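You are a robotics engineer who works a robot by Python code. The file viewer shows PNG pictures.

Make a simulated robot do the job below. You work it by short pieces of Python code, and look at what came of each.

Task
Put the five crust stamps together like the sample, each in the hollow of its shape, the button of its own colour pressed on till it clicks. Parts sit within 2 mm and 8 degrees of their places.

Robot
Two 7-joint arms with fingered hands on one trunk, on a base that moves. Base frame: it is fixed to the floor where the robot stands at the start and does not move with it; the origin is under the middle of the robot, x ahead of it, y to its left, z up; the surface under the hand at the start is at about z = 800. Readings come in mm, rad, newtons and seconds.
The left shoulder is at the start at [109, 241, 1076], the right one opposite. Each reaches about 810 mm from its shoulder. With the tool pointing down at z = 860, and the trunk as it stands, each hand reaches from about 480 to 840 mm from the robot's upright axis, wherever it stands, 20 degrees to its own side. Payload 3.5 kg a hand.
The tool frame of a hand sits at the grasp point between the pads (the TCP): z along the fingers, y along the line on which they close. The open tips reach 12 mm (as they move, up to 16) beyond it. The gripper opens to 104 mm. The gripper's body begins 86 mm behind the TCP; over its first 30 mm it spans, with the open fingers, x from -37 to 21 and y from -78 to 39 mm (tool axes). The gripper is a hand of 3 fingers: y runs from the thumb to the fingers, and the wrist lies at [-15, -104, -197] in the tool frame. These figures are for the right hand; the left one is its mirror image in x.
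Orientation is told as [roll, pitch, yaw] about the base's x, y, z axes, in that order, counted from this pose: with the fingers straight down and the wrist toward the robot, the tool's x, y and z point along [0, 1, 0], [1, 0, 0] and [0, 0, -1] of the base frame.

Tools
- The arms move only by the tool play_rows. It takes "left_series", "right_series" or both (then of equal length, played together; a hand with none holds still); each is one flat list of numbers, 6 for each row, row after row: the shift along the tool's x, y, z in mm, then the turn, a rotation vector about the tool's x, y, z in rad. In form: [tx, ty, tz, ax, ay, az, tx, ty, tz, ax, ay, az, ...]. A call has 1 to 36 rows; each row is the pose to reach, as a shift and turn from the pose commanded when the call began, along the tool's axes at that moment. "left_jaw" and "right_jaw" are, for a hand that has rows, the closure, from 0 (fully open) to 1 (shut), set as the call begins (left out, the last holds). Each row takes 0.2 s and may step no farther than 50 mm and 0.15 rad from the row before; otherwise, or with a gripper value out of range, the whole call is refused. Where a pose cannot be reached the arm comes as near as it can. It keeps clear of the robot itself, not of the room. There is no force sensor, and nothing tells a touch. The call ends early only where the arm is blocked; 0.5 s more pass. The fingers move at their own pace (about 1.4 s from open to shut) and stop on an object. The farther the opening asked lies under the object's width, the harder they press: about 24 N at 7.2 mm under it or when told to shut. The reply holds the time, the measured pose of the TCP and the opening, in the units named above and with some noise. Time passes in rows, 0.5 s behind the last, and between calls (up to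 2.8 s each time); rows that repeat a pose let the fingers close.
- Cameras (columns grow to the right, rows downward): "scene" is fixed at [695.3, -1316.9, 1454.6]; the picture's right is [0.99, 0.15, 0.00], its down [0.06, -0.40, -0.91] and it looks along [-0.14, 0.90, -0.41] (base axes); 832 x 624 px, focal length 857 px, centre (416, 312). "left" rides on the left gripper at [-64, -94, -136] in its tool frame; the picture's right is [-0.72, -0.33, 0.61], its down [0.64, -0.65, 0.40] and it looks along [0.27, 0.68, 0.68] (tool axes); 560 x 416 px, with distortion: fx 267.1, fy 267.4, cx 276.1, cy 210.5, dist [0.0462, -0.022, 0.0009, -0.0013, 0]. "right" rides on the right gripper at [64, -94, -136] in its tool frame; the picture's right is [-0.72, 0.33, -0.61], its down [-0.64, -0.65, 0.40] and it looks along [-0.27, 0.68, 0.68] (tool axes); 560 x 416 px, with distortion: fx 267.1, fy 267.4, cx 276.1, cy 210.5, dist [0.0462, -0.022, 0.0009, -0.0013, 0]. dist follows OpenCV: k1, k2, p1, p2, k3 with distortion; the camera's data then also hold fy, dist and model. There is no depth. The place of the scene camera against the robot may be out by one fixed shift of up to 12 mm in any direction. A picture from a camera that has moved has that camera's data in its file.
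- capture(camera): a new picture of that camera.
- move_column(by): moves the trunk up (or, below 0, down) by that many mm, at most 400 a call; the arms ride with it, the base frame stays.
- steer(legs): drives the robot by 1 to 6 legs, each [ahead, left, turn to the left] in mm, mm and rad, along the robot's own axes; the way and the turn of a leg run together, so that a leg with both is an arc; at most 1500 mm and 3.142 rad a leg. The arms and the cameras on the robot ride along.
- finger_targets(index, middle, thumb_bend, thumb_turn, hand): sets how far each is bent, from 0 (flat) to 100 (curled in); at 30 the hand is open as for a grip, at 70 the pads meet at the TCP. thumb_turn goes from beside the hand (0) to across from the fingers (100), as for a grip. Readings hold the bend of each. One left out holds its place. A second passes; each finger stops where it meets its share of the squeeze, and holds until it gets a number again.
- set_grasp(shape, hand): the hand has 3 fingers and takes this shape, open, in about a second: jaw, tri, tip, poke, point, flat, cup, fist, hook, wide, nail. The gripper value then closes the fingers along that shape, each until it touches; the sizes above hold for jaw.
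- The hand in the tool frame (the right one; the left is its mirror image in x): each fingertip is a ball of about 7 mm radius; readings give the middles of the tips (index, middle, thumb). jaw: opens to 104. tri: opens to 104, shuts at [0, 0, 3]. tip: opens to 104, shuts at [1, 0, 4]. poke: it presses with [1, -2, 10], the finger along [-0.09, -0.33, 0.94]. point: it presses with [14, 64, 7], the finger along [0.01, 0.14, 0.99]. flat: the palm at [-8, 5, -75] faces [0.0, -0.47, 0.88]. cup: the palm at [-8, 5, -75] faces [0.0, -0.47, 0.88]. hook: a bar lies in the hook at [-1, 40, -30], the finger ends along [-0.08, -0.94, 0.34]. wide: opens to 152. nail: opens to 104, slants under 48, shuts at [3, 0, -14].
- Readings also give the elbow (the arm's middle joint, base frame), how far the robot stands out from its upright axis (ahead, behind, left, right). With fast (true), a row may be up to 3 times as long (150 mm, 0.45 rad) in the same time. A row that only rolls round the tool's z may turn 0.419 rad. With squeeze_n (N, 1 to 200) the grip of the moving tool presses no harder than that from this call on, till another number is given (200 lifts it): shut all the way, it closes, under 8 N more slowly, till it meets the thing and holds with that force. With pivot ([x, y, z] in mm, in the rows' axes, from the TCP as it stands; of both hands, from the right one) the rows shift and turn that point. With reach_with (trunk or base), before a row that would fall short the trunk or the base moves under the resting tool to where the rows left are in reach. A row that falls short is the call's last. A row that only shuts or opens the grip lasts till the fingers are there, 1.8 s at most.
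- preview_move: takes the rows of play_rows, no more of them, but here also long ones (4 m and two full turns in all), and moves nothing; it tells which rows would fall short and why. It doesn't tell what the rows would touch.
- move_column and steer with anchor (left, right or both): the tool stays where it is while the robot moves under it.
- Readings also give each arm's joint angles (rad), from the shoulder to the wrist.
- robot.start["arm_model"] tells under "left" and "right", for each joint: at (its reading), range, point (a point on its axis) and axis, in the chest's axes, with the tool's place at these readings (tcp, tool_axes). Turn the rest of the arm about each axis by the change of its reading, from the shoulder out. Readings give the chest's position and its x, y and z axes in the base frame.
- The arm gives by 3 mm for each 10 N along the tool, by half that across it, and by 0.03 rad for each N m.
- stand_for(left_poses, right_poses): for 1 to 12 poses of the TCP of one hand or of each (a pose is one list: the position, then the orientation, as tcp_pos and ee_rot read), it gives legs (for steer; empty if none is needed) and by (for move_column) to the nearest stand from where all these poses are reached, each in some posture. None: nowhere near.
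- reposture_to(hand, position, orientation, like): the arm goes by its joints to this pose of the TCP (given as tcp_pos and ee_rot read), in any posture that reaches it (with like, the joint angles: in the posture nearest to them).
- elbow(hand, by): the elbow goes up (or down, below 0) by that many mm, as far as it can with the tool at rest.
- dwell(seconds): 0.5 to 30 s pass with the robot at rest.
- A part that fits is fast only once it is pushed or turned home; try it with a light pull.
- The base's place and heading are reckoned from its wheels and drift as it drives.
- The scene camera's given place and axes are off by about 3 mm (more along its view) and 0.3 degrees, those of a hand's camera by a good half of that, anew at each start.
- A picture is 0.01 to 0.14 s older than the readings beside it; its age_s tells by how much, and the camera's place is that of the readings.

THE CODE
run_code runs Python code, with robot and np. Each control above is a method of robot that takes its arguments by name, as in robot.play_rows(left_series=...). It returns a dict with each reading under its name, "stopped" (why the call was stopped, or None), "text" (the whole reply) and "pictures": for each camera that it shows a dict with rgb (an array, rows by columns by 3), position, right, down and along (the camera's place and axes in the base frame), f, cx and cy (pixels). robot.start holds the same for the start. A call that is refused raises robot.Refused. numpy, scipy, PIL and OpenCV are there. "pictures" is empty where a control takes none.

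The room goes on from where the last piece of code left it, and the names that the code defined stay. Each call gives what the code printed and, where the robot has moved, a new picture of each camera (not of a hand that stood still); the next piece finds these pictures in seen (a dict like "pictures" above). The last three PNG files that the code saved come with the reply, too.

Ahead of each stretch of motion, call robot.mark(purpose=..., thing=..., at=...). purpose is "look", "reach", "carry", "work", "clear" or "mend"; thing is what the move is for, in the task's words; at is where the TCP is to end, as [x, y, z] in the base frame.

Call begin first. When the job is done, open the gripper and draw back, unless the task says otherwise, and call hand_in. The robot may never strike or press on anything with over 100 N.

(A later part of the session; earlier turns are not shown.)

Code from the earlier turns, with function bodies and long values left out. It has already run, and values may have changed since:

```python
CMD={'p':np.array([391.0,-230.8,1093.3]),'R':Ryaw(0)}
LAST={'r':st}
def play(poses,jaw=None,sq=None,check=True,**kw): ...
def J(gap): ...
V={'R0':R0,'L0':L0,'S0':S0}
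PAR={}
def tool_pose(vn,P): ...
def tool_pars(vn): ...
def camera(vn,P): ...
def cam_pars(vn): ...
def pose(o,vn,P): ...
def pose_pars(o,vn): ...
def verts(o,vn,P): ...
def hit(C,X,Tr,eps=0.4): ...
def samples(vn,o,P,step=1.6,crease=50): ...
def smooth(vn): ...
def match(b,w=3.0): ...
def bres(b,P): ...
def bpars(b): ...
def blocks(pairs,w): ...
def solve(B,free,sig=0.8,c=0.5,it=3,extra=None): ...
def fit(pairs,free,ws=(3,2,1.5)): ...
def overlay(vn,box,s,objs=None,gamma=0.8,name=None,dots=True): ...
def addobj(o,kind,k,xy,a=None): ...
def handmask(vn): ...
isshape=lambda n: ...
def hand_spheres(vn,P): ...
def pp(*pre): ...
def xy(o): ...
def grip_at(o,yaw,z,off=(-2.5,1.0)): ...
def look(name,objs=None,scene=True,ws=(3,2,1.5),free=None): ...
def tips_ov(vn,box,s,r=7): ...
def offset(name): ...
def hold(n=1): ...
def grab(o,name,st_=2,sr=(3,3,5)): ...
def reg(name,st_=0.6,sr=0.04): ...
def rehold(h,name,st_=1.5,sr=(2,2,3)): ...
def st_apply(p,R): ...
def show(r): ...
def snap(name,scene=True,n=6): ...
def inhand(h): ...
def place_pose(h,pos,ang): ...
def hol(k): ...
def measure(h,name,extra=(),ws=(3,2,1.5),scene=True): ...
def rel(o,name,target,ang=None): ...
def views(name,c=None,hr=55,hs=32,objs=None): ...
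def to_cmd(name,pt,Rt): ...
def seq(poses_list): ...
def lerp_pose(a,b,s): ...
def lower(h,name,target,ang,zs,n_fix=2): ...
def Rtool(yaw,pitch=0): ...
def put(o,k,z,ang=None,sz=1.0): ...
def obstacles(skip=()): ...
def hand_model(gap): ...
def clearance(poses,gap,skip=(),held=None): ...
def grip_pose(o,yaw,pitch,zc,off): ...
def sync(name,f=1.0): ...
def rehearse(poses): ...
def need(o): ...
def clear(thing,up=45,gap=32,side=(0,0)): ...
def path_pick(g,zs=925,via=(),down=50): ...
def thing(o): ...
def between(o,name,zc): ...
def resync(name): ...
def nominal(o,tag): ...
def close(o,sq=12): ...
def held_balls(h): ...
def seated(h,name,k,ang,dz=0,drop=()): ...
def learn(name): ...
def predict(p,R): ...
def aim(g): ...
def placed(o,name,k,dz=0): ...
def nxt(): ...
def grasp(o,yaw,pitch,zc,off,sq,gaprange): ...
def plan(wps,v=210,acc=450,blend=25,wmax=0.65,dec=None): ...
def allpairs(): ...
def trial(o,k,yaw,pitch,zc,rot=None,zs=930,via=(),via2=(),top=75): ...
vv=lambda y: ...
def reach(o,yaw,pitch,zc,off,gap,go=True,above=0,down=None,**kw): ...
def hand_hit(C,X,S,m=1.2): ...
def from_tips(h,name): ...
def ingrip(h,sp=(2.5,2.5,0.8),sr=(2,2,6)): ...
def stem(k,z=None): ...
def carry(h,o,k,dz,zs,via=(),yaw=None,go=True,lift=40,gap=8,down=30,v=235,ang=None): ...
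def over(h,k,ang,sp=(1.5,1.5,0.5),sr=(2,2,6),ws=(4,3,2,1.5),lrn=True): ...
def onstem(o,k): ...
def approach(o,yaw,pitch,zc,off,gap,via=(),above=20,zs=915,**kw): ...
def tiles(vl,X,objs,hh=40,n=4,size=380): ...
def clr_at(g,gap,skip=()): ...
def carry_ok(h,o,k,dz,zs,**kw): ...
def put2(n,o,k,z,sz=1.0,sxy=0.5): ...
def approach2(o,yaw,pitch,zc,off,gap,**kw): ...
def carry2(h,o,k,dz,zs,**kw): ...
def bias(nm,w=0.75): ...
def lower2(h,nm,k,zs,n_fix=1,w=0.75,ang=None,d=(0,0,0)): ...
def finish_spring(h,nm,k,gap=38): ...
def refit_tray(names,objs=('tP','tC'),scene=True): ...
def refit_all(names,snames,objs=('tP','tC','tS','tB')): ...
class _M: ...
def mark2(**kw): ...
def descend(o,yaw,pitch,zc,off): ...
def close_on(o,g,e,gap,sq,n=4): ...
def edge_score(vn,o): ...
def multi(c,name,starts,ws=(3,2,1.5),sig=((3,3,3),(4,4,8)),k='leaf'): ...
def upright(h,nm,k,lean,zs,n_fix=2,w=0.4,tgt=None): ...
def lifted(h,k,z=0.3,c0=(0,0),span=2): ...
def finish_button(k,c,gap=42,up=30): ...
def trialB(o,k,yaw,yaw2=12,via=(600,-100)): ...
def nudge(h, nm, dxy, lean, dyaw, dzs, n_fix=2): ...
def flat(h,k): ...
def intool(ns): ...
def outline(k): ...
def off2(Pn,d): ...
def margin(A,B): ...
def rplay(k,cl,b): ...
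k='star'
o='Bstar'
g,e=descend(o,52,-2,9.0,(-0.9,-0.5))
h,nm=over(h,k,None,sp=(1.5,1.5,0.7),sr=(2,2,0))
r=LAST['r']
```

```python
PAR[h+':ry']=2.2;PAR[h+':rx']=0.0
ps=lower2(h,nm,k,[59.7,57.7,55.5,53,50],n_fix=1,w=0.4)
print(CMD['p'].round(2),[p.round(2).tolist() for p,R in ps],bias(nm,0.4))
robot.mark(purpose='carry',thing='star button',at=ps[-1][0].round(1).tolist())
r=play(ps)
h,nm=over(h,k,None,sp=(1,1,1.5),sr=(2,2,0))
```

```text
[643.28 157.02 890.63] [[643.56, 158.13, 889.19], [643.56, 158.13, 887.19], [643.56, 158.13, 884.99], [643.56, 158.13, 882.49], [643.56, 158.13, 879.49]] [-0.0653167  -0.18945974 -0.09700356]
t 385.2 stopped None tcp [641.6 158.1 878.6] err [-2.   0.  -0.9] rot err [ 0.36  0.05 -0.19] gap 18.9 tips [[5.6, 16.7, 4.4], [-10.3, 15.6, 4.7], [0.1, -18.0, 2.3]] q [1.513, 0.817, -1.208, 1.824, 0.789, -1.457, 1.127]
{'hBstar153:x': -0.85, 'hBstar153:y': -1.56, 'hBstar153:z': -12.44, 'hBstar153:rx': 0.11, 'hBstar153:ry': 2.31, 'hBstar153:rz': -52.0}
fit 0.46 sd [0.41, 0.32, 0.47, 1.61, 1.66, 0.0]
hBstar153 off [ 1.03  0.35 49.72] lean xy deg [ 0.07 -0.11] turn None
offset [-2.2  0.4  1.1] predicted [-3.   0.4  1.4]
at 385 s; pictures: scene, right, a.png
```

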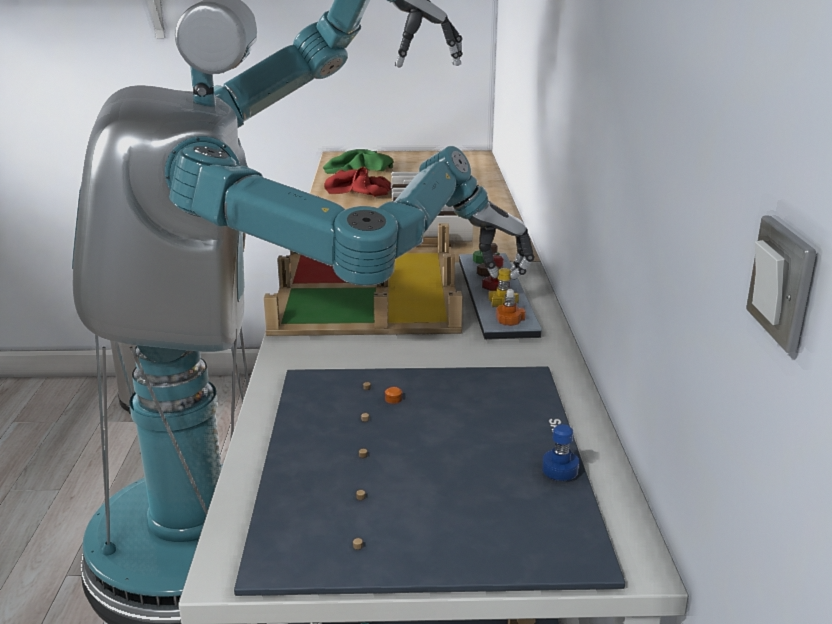

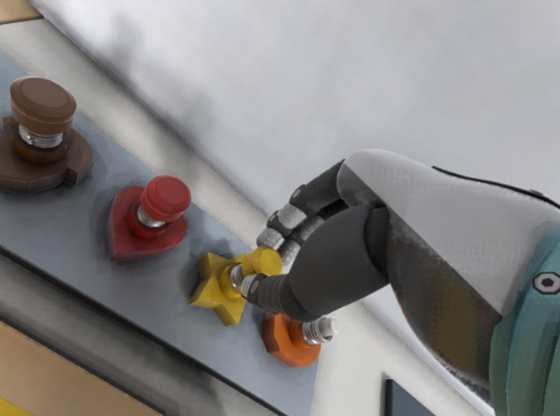

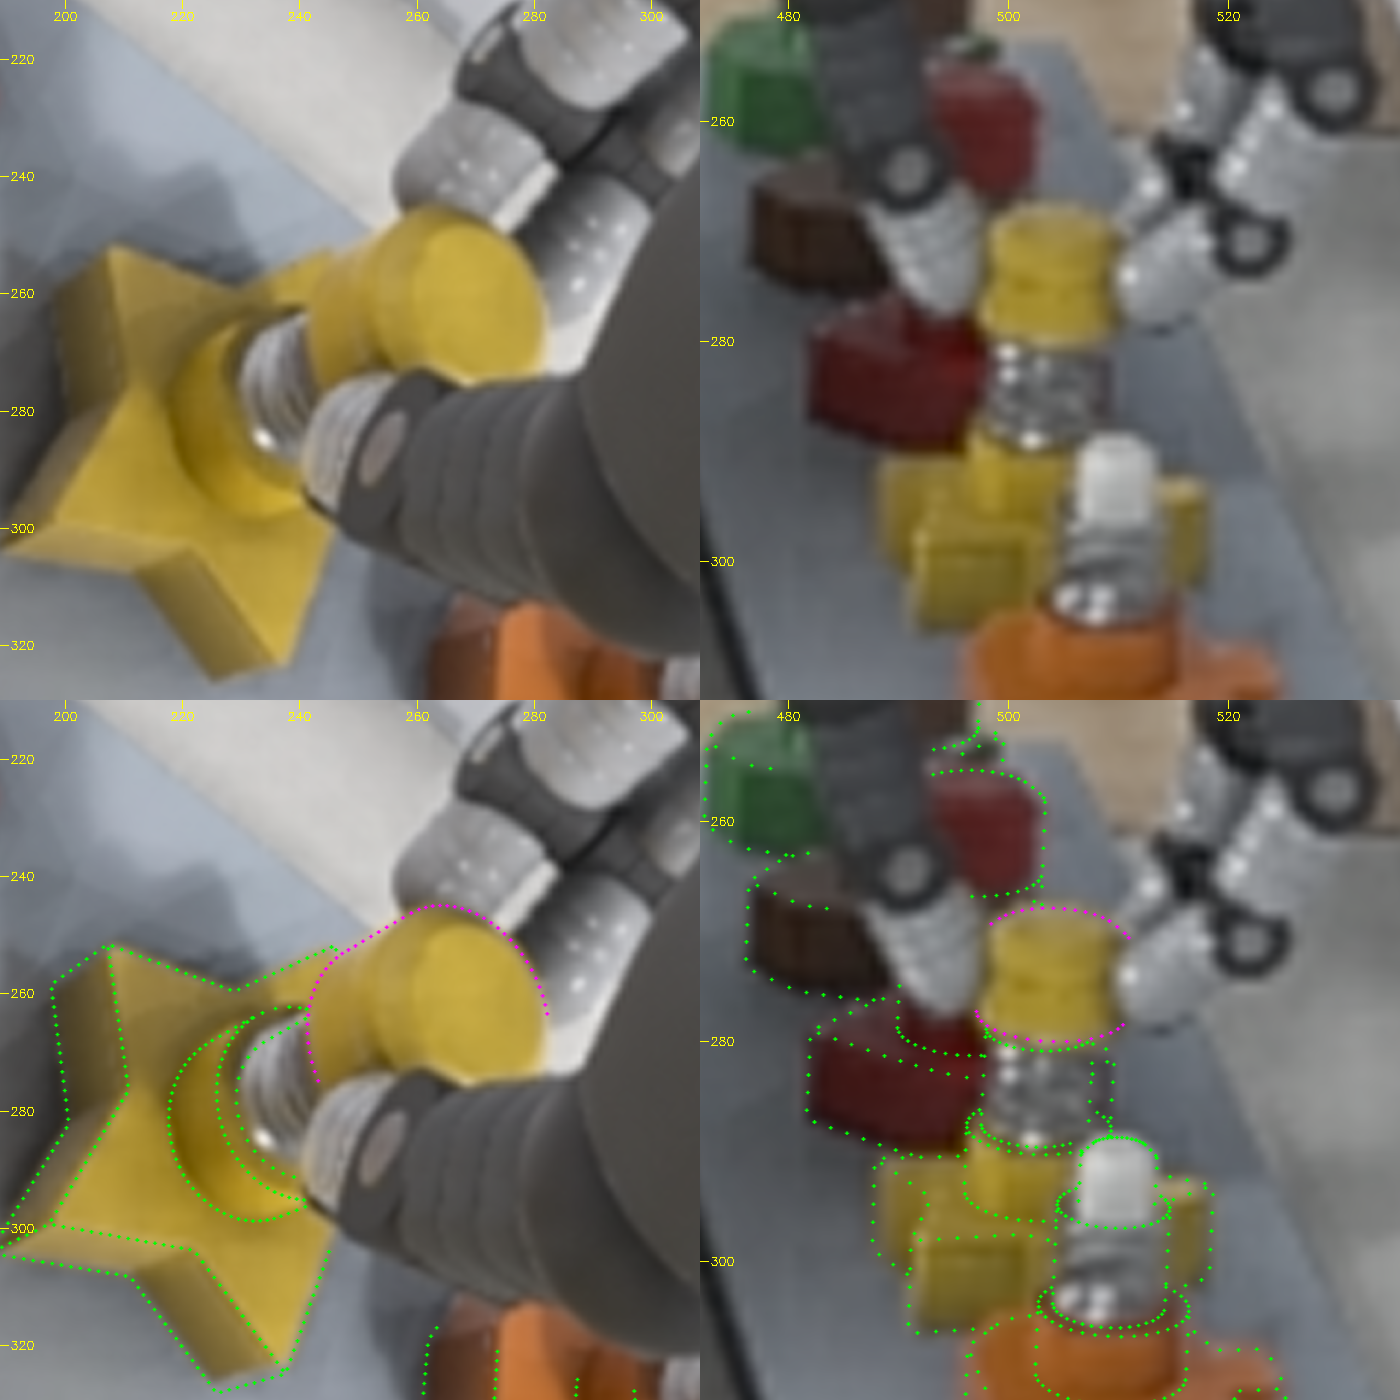

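```python
PAR[h+':ry']=2.2;PAR[h+':rx']=0.0
ps=lower2(h,nm,k,[48.7,47,44.5,42,39.5,38],n_fix=1,w=0.4,d=(0.1,-0.2,0))
print(CMD['p'].round(2),[p.round(2).tolist() for p,R in ps])
assert np.linalg.norm((ps[-1][0]-CMD['p'])[:2])<1.6
robot.mark(purpose='work',thing='star button',at=ps[-1][0].round(1).tolist())
r=play(ps,jaw=J(12.5),sq=20)
h,nm=over(h,k,None,sp=(1,1,3),sr=(3,3,0),lrn=False,ws=(5,4,3,2,1.5))
print(CMD['p'].round(2))
h,nm,c=flat(h,k);intool([nm])
```

```text
[643.56 158.13 879.49] [[642.95, 157.57, 878.38], [642.95, 157.57, 876.68], [642.95, 157.57, 874.18], [642.95, 157.57, 871.68], [642.95, 157.57, 869.18], [642.95, 157.57, 867.68]]
t 386.6 stopped None tcp [640.4 157.8 874.9] err [-2.6  0.3  7.2] rot err [ 0.51 -0.34 -0.3 ] gap 17.4 tips [[6.0, 15.9, 4.3], [-11.0, 15.4, 2.9], [-0.5, -15.4, 1.4]] q [1.497, 0.819, -1.21, 1.826, 0.773, -1.445, 1.133]
{'hBstar154:x': -0.25, 'hBstar154:y': -1.46, 'hBstar154:z': -9.92, 'hBstar154:rx': 0.97, 'hBstar154:ry': 2.49, 'hBstar154:rz': -52.0}
fit 0.46 sd [0.44, 0.38, 0.48, 2.14, 2.24, 0.0]
hBstar154 off [ 0.66  0.75 47.3 ] lean xy deg [ 0.17 -1.18] turn None
offset [-2.5  1.1  8. ]
[642.95 157.57 867.68]
-0.647 0.3 [0.49 0.32] [ 0.42  0.41 -0.21  0.13 -0.19  0.18]
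-0.647 0.3 [0.49 0.32] [ 0.42  0.41 -0.21  0.13 -0.19  0.18]
-0.646 0.3 [0.49 0.32] [ 0.42  0.41 -0.21  0.12 -0.19  0.17]
-0.646 0.31 [0.49 0.32] [ 0.42  0.4  -0.21  0.12 -0.18  0.17]
-0.645 0.3 [0.49 0.32] [ 0.41  0.41 -0.2   0.13 -0.18  0.18]
-0.645 0.31 [0.49 0.32] [ 0.42  0.41 -0.21  0.12 -0.18  0.19]
hBstar155 off [ 1.73  0.96 47.15] lean xy deg [ 0.05 -1.9 ] turn None
uCstar155 off [1.28 0.23 0.44] lean xy deg [-0.56 -0.25] turn 1.61
axis lean [0.55 0.89] offset [-2.3  1.2  7.8]
155 tool rpy [ 0.21 -2.57 11.82] cmd [-0.16 -2.08 12.01] button in tool [-1.35 -0.18  9.93] foot in tool [-2.19 -3.06 59.84] cutter yaw in tool 87.73
at 387 s; pictures: scene, right, a.png
```

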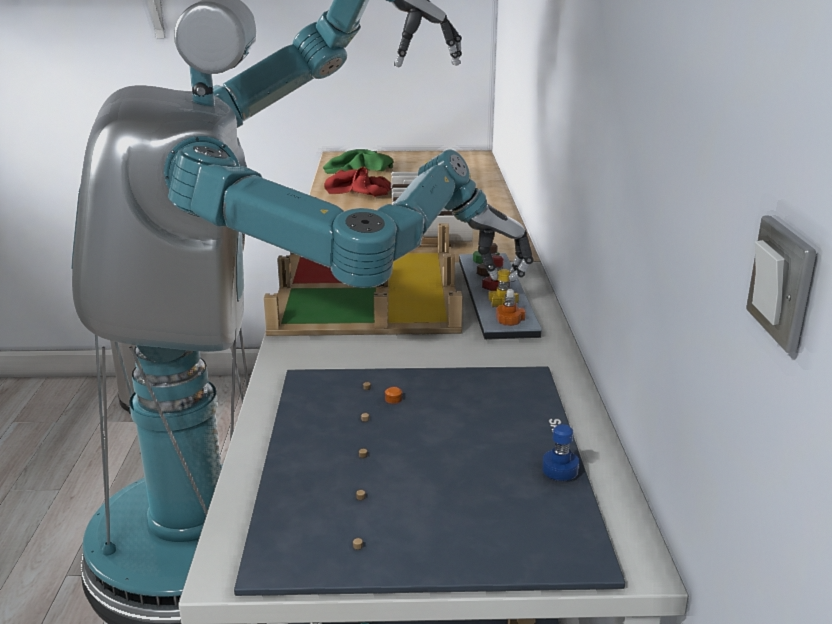

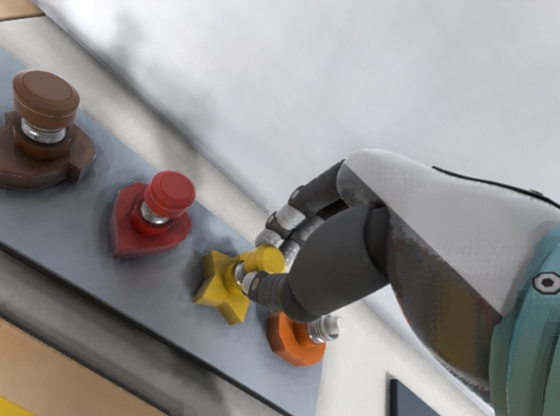

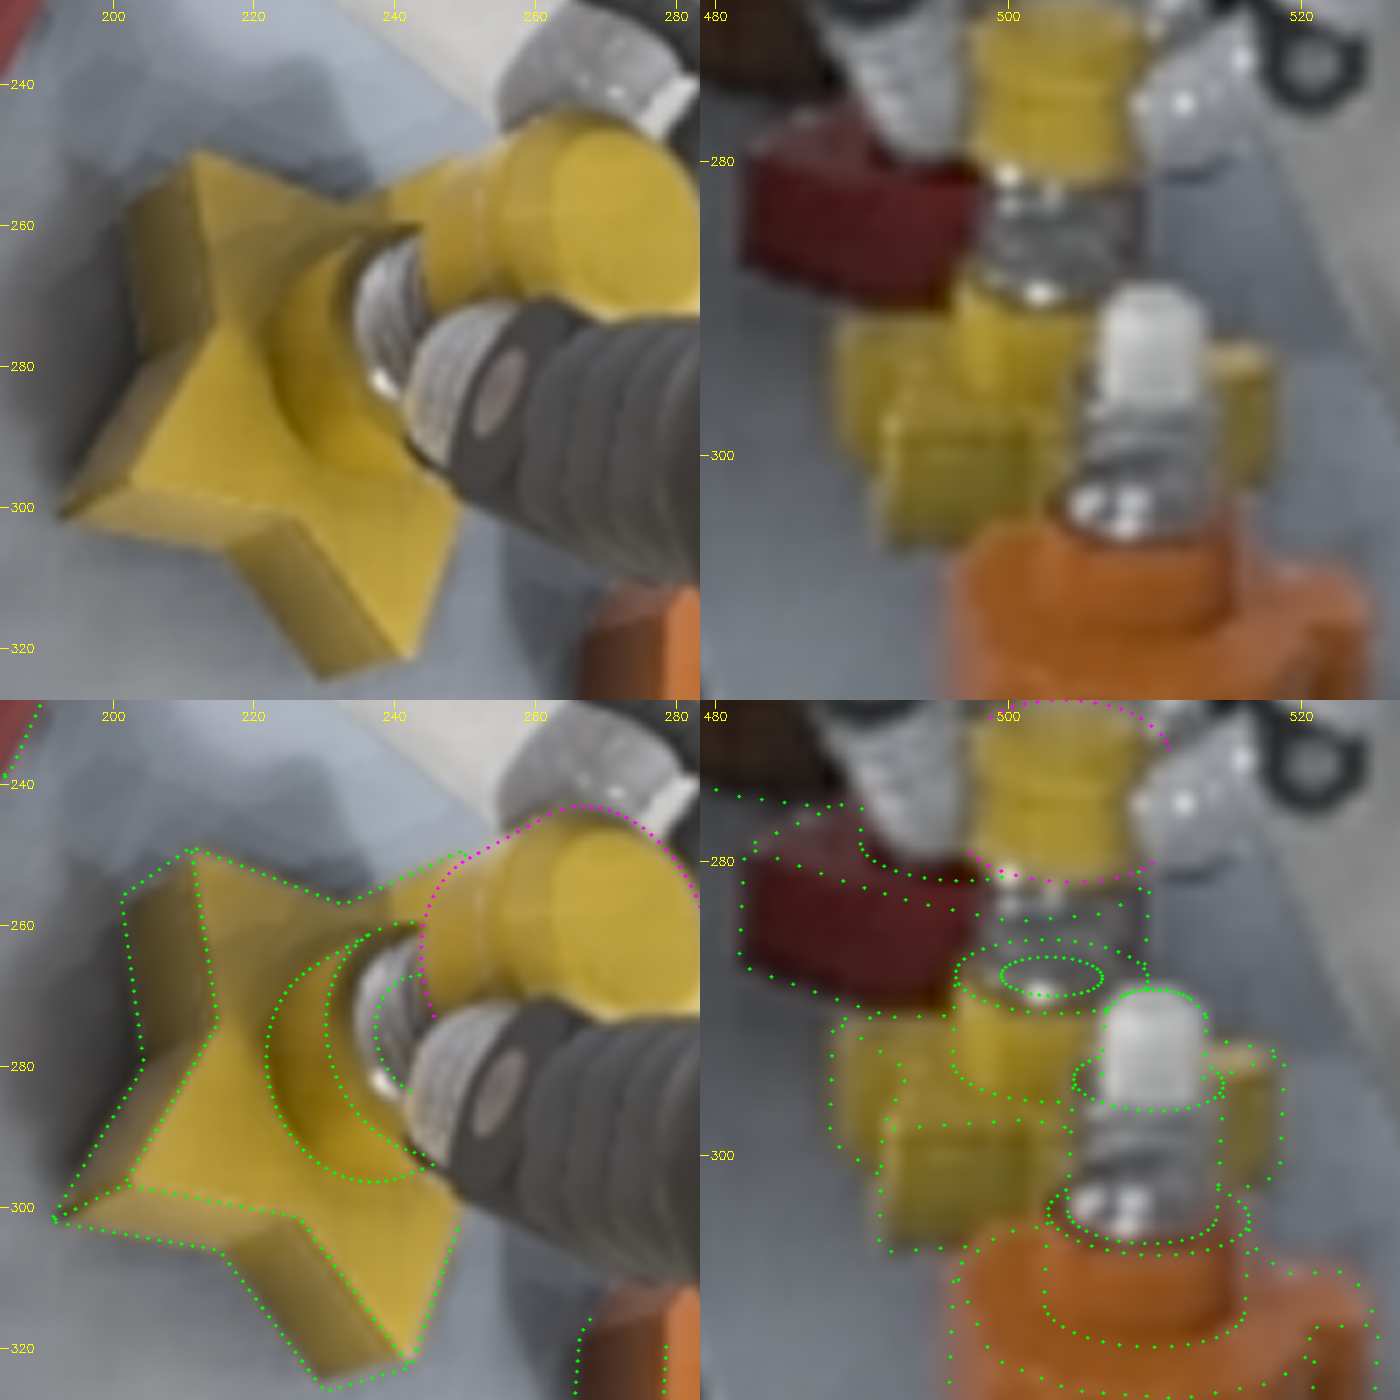

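```python
ps=nudge(h,nm,(-0.4,1.1),(0.2,0.3),-4.6,[3.5,6.4,8.2,10.6,12.7,13.6,13.7,13.7],n_fix=[0,0,0,0,0.1,0.45,0.8,1])
print(CMD['p'].round(2),[p.round(2).tolist() for p,R in ps])
robot.mark(purpose='work',thing='star button',at=ps[-1][0].round(1).tolist())
n0=nm
r=play(ps,jaw=J(16),sq=8)
h,nm,c=flat(h,k)
intool([n0,nm])
```

```text
[642.95 157.57 867.68] [[642.95, 157.57, 871.18], [642.95, 157.57, 874.08], [642.95, 157.57, 875.88], [642.95, 157.57, 878.28], [642.92, 157.68, 880.38], [642.8, 158.06, 881.28], [642.68, 158.44, 881.38], [642.62, 158.66, 881.38]]
t 388.7 stopped None tcp [640.5 158.3 881.1] err [-2.2 -0.3 -0.3] rot err [-0.17  0.03 -0.18] gap 18.9 tips [[6.0, 15.9, 4.3], [-10.8, 15.9, 3.5], [-0.6, -15.4, 3.0]] q [1.513, 0.792, -1.203, 1.829, 0.754, -1.527, 1.203]
-0.654 0.28 [0.48 0.34] [ 0.55  1.11 -0.21  0.17 -0.12 -3.21]
-0.653 0.29 [0.48 0.34] [ 0.55  1.1  -0.21  0.16 -0.12 -3.23]
-0.653 0.29 [0.48 0.34] [ 0.54  1.11 -0.2   0.17 -0.11 -3.22]
-0.653 0.29 [0.48 0.34] [ 0.54  1.11 -0.2   0.17 -0.11 -3.22]
-0.652 0.29 [0.48 0.34] [ 0.54  1.11 -0.21  0.17 -0.12 -3.22]
-0.652 0.29 [0.48 0.34] [ 0.53  1.12 -0.19  0.18 -0.1  -3.22]
hBstar156 off [ 0.92  0.49 53.18] lean xy deg [-0.13 -1.87] turn None
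uCstar156 off [1.4  0.93 0.43] lean xy deg [-0.49 -0.29] turn -1.78
axis lean [-0.52 -0.48] offset [-2.6 -0.1  0.8]
155 tool rpy [ 0.21 -2.57 11.82] cmd [-0.16 -2.08 12.01] button in tool [-1.35 -0.18  9.93] foot in tool [-2.19 -3.06 59.84] cutter yaw in tool 87.73
156 tool rpy [-0.1  -2.5   7.29] cmd [ 0.09 -2.33  7.4 ] button in tool [-1.48 -0.37 10.52] foot in tool [-1.04 -2.05 60.49] cutter yaw in tool 86.58
at 389 s; pictures: scene, right, a.png
```

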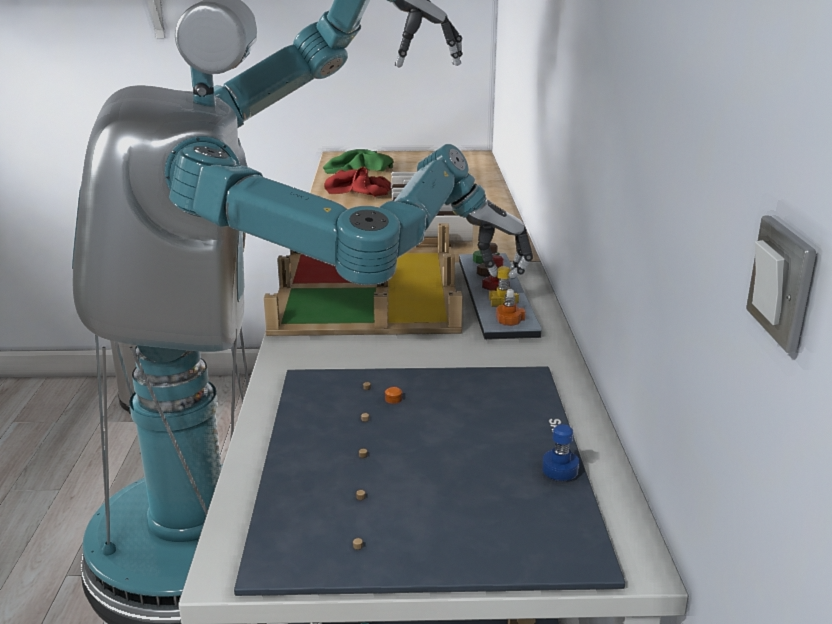

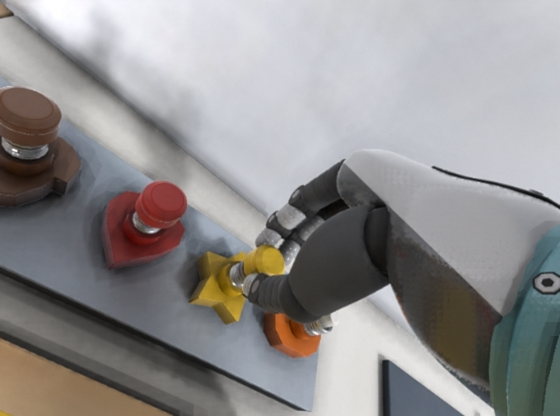

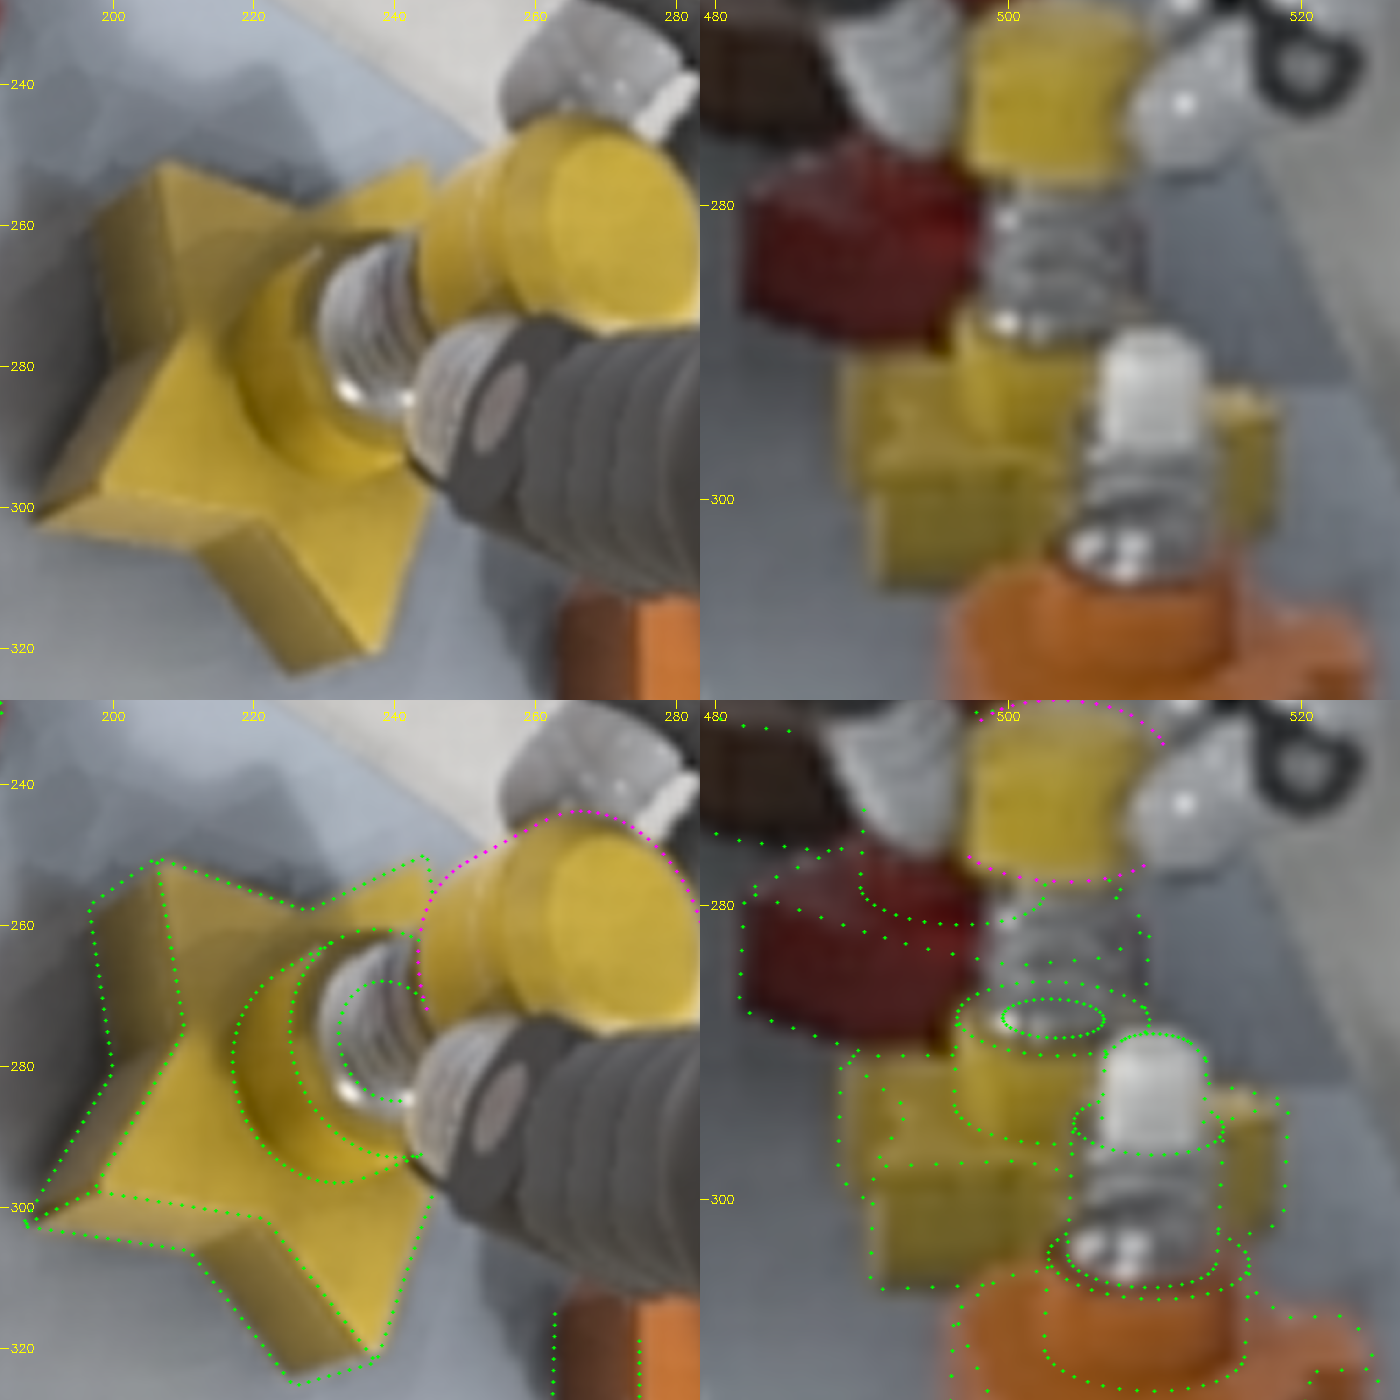

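```python
ps=nudge(h,nm,(-0.35,-0.6),(-0.5,-0.45),4.6,[-0.2,-0.7,-1.2,-1.5],n_fix=[0.3,0.7,0.95,1])
print(CMD['p'].round(2),[p.round(2).tolist() for p,R in ps])
robot.mark(purpose='work',thing='star button',at=ps[-1][0].round(1).tolist())
n1=nm
r=play(ps)
h,nm,c=flat(h,k)
intool([n0,n1,nm])
```

```text
[642.62 158.66 881.38] [[642.5, 158.5, 881.18], [642.35, 158.28, 880.68], [642.25, 158.15, 880.17], [642.23, 158.12, 879.87]]
t 389.6 stopped None tcp [640.2 156.9 879.7] err [-2.1 -1.2 -0.2] rot err [ 0.18 -0.07 -0.2 ] gap 19.0 tips [[6.0, 15.9, 4.3], [-10.8, 15.9, 3.5], [-0.6, -15.4, 3.0]] q [1.524, 0.819, -1.222, 1.826, 0.796, -1.459, 1.133]
-0.621 0.29 [0.47 0.29] [ 0.03  0.57 -0.18  0.08 -0.14 -2.34]
-0.621 0.26 [0.47 0.3 ] [ 0.04  0.55 -0.18  0.05 -0.16 -2.37]
-0.621 0.29 [0.47 0.3 ] [ 0.01  0.58 -0.16  0.09 -0.13 -2.34]
-0.621 0.29 [0.47 0.3 ] [ 0.01  0.57 -0.16  0.08 -0.12 -2.34]
-0.621 0.29 [0.47 0.29] [ 0.02  0.57 -0.17  0.09 -0.14 -2.33]
-0.621 0.3 [0.47 0.29] [ 0.02  0.57 -0.17  0.08 -0.14 -2.35]
hBstar157 off [ 0.35  0.18 52.01] lean xy deg [ 0.7  -2.06] turn None
uCstar157 off [0.88 0.39 0.47] lean xy deg [-0.52 -0.2 ] turn -0.91
axis lean [-0.59 -0.23] offset [-2.6  0.1  0.8]
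155 tool rpy [ 0.21 -2.57 11.82] cmd [-0.16 -2.08 12.01] button in tool [-1.35 -0.18  9.93] foot in tool [-2.19 -3.06 59.84] cutter yaw in tool 87.73
156 tool rpy [-0.1  -2.5   7.29] cmd [ 0.09 -2.33  7.4 ] button in tool [-1.48 -0.37 10.52] foot in tool [-1.04 -2.05 60.49] cutter yaw in tool 86.58
157 tool rpy [-0.2  -2.01 11.83] cmd [-0.29 -1.78 12.01] button in tool [-1.38 -0.48 10.28] foot in tool [-1.11 -1.69 60.26] cutter yaw in tool 90.25
at 390 s; pictures: scene, right, a.png
```

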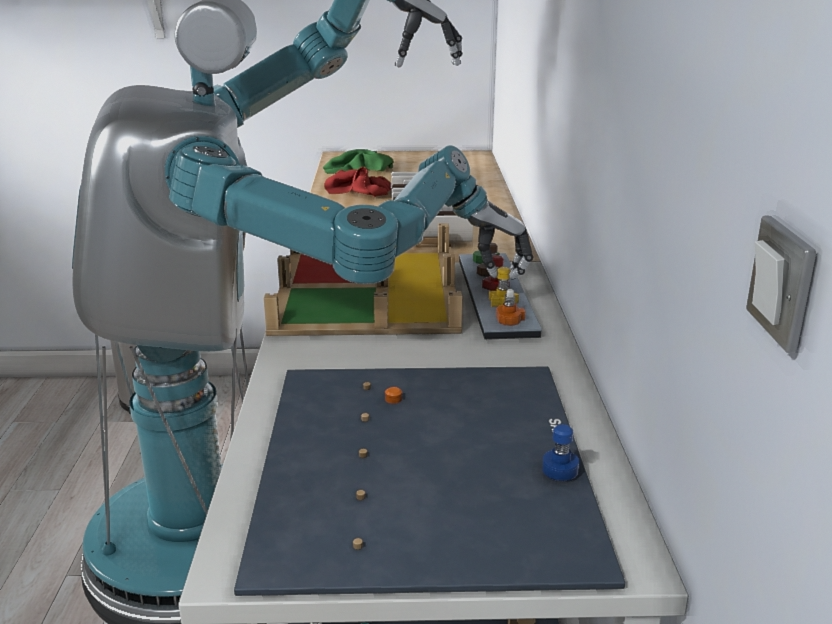

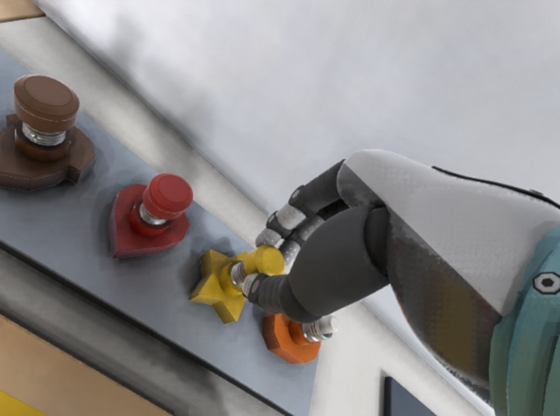

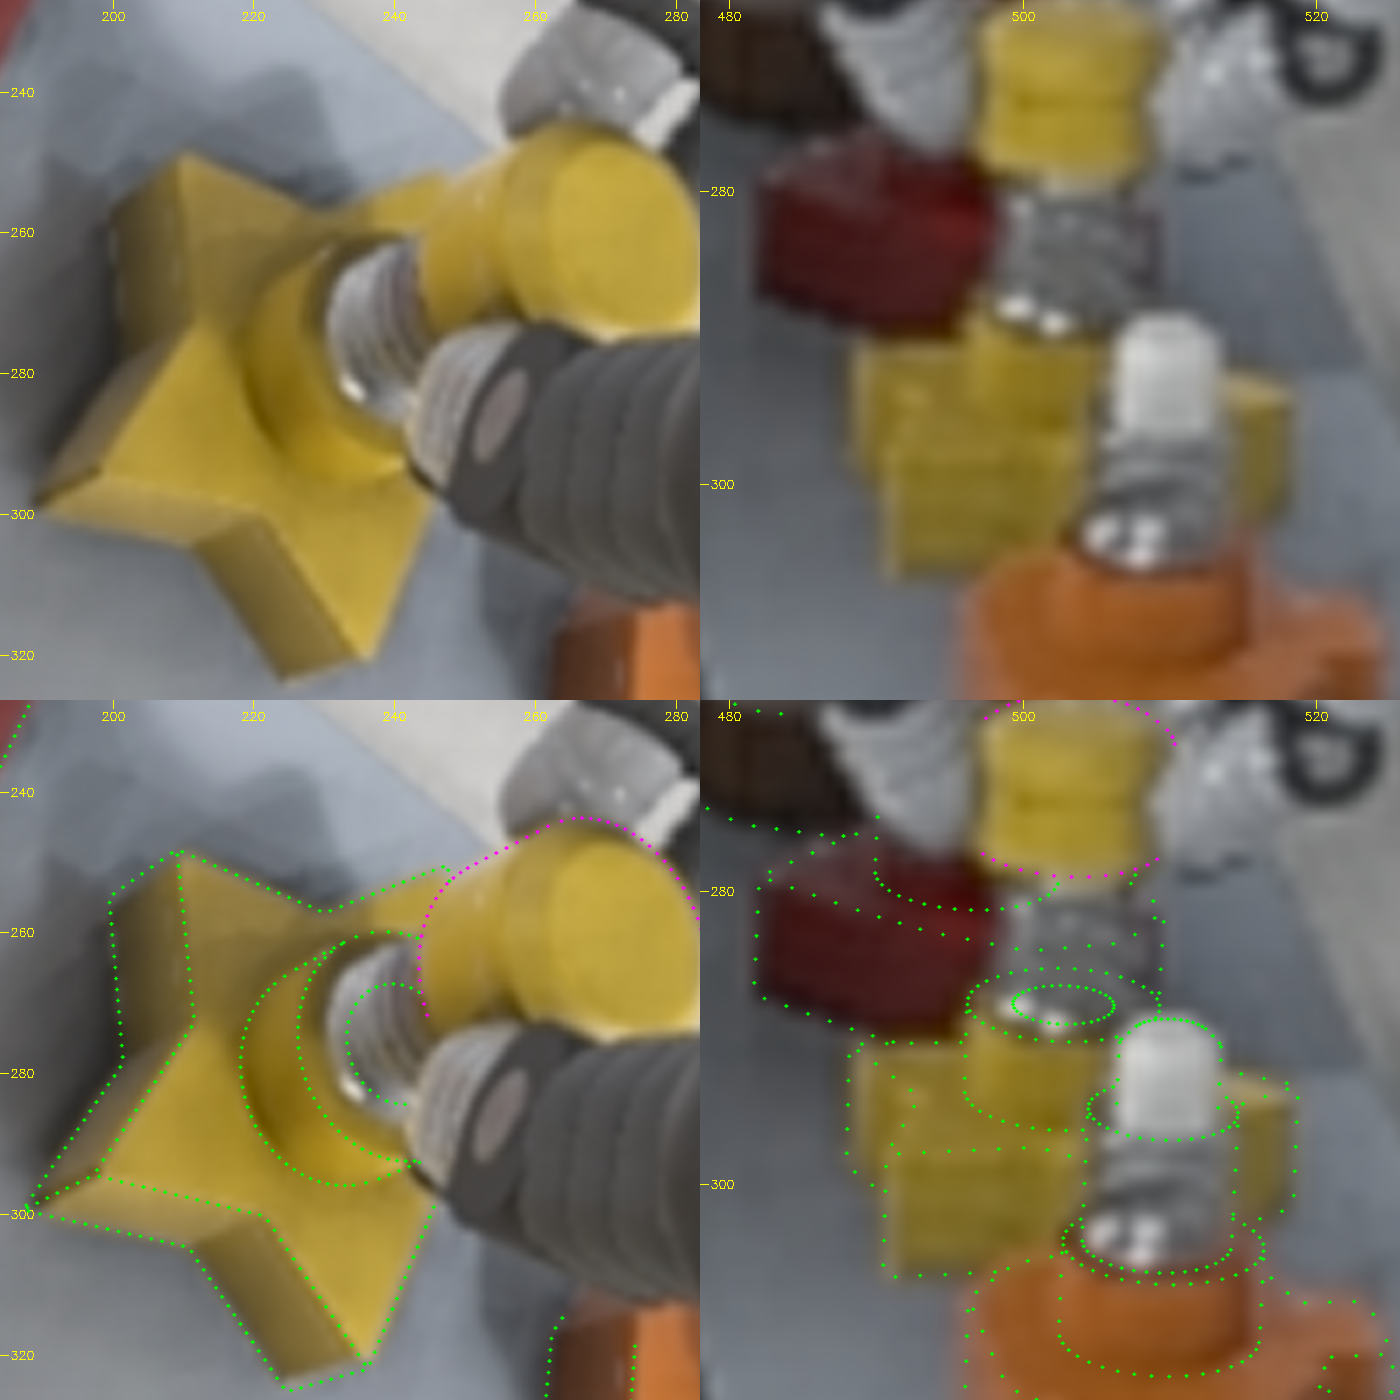

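```python
ps=nudge(h,nm,(0.1,-0.4),(-0.1,-0.05),0.0,[-0.5,-1.4,-2.5,-3.8,-5.1,-5.9],n_fix=[0.8,1,1,1,1,1])
print(CMD['p'].round(2),[p.round(2).tolist() for p,R in ps])
robot.mark(purpose='work',thing='star button',at=ps[-1][0].round(1).tolist())
r=play(ps)
h,nm,c=flat(h,k)
```

```text
[642.23 158.12 879.87] [[642.33, 157.81, 879.37], [642.35, 157.73, 878.47], [642.35, 157.73, 877.37], [642.35, 157.73, 876.07], [642.35, 157.73, 874.77], [642.35, 157.73, 873.97]]
t 391.2 stopped None tcp [640.5 157.  875.1] err [-1.9 -0.7  1.1] rot err [ 0.35 -0.2  -0.2 ] gap 19.7 tips [[6.0, 15.9, 4.3], [-10.8, 15.9, 3.5], [0.0, -15.8, 2.0]] q [1.513, 0.819, -1.223, 1.826, 0.785, -1.45, 1.136]
-0.621 0.3 [0.46 0.32] [ 0.21  0.57 -0.21  0.14 -0.18 -2.34]
-0.621 0.3 [0.46 0.31] [ 0.21  0.57 -0.21  0.14 -0.19 -2.33]
-0.621 0.29 [0.46 0.31] [ 0.22  0.57 -0.22  0.14 -0.19 -2.34]
-0.621 0.3 [0.46 0.31] [ 0.22  0.57 -0.22  0.13 -0.19 -2.35]
-0.621 0.3 [0.46 0.31] [ 0.22  0.57 -0.21  0.13 -0.19 -2.34]
-0.621 0.3 [0.46 0.31] [ 0.21  0.57 -0.21  0.14 -0.18 -2.35]
hBstar158 off [ 0.69  0.55 47.53] lean xy deg [ 0.79 -2.51] turn None
uCstar158 off [1.06 0.39 0.44] lean xy deg [-0.56 -0.26] turn -0.91
axis lean [-0.46  0.19] offset [-2.7  0.6  2.2]
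at 391 s; pictures: scene, right, a.png
```

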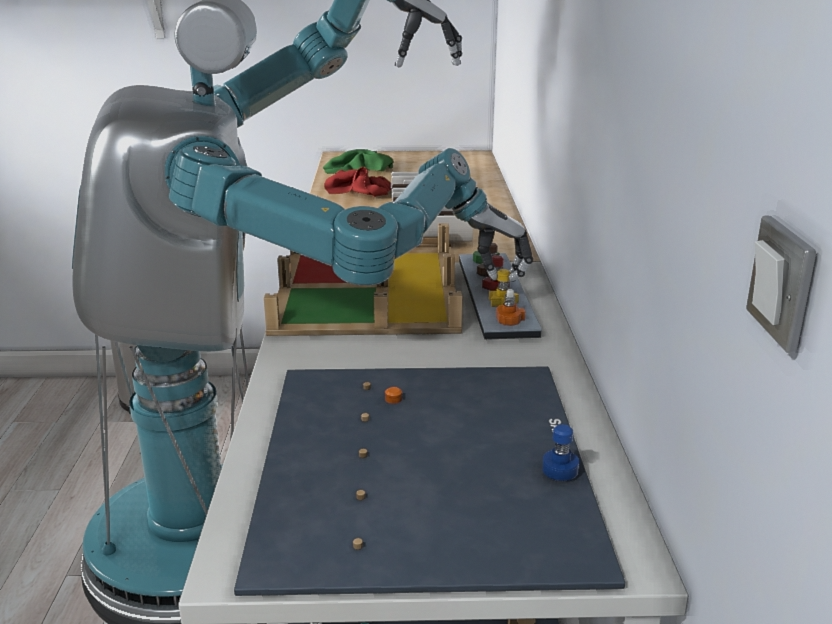

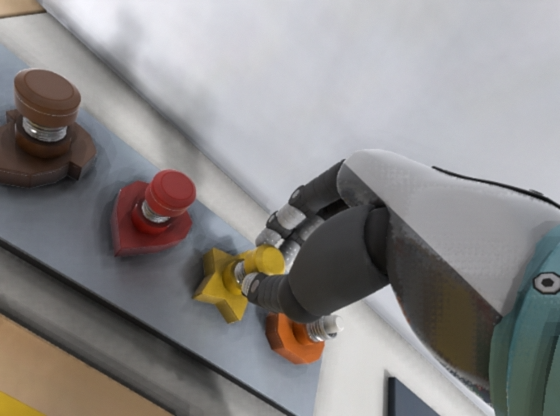

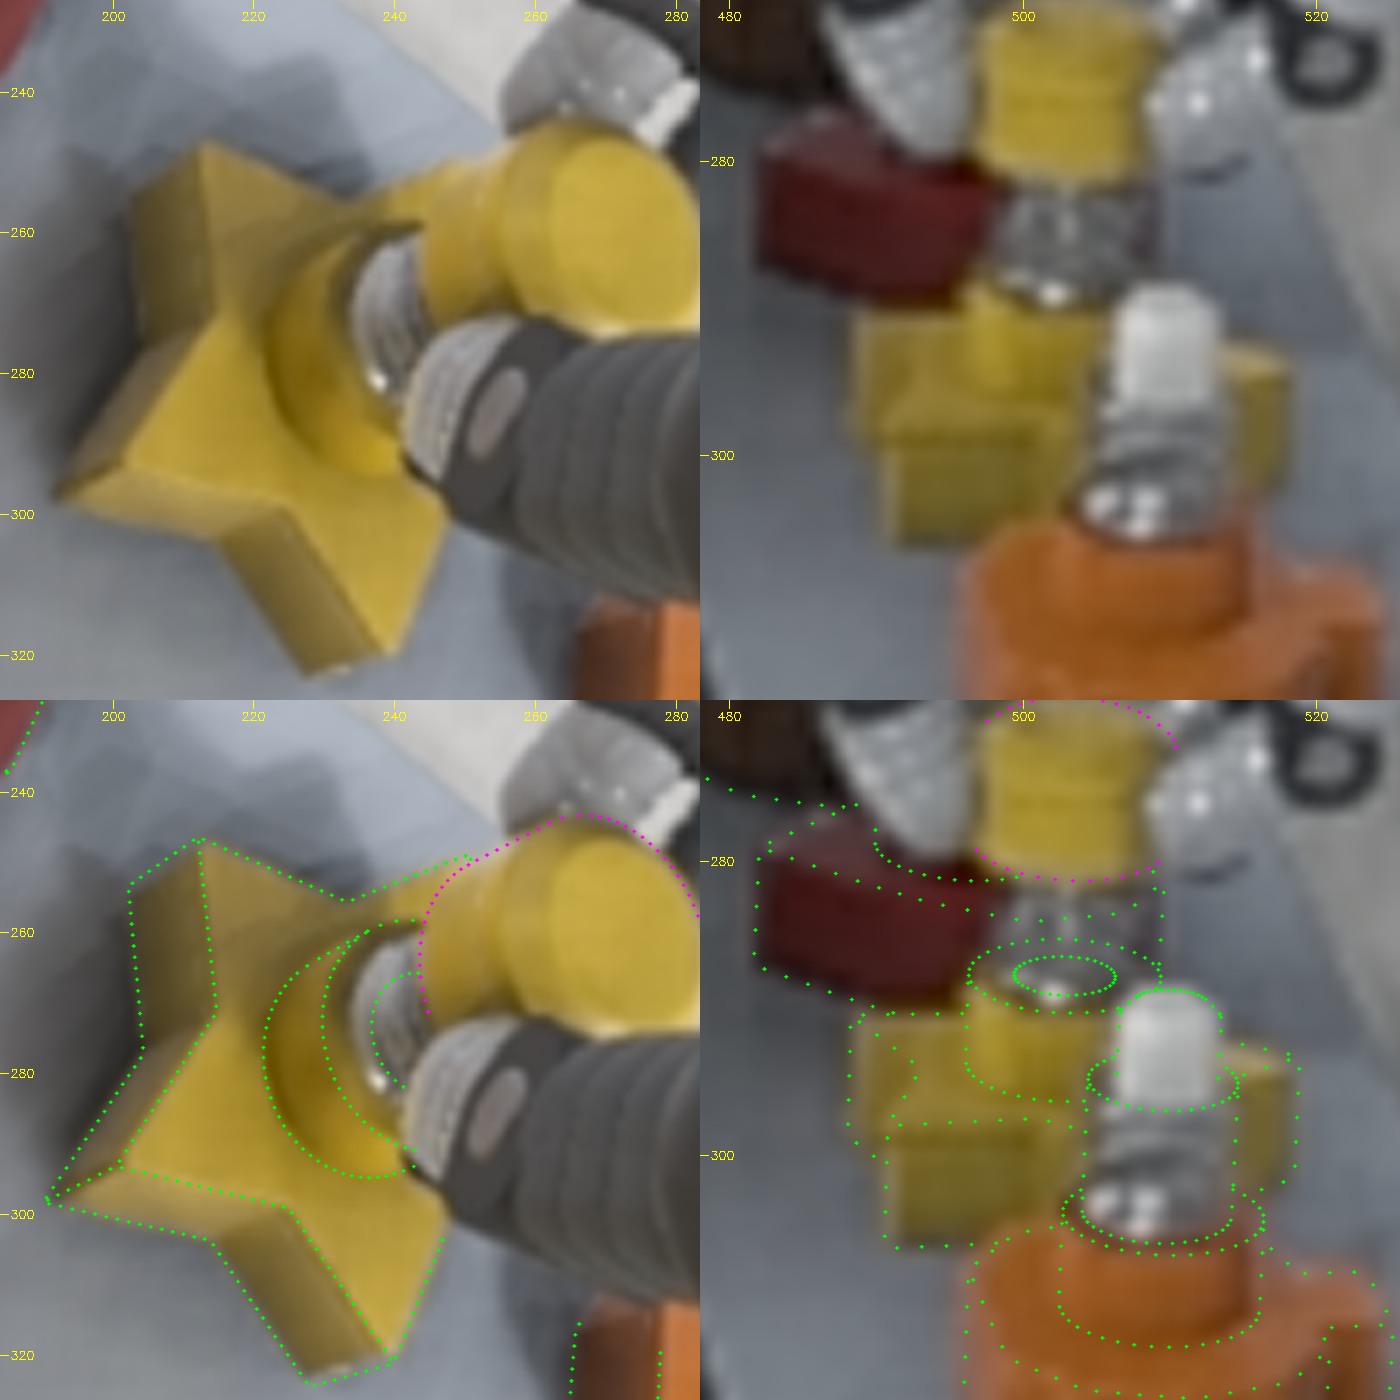

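```python
finish_button(k,c)
k='pumpkin';o='Bpumpkin'
for y in (18,25):
    print(y,trialB(o,k,y,via=None));r=reach(o,y,-2,9.0,(-0.7,0),42,go=False,above=20,zs=915)
```

```text
t 393.7 stopped None tcp [640.6 158.2 904.6] err [-1.8  0.5  0.6] rot err [ 0.35 -0.2  -0.2 ] gap 40.4 tips [[5.8, 27.7, 3.5], [-11.0, 28.1, 4.2], [-1.0, -28.5, 2.3]] q [1.562, 0.812, -1.19, 1.822, 0.834, -1.506, 1.105]
fit 0.38 tool [640.3 158.4 905.7] minus cmd [-2.   0.7  1.7] rpy [-0.18 -2.01 11.79]
{'v159:x': -0.93, 'v159:y': 0.75, 'v159:z': -0.26, 'v159:rx': 0.04, 'v159:ry': 0.01, 'v159:rz': -0.0}
0.35
tCstar off [1.22 0.44 0.32] lean xy deg [-0.59 -0.33] turn -0.88
tSstar off [ 1.15  0.51 29.17] lean xy deg [-0.01 -0.09] turn -12.48
tBstar off [ 0.58  0.32 46.84] lean xy deg [-0.06 -0.37] turn -12.48
offset [-2.   0.7  1.8] predicted [-3.   0.4  1.4]
18 ok
17 [('Bpumpkin', 14), ('tBstar', 18), ('frame', 25), ('tPstar', 27)]
every row is in reach
25 ok
17 [('Bpumpkin', 14), ('tBstar', 18), ('frame', 25), ('tPstar', 27)]
every row is in reach
at 394 s; pictures: scene, right, a.png
```

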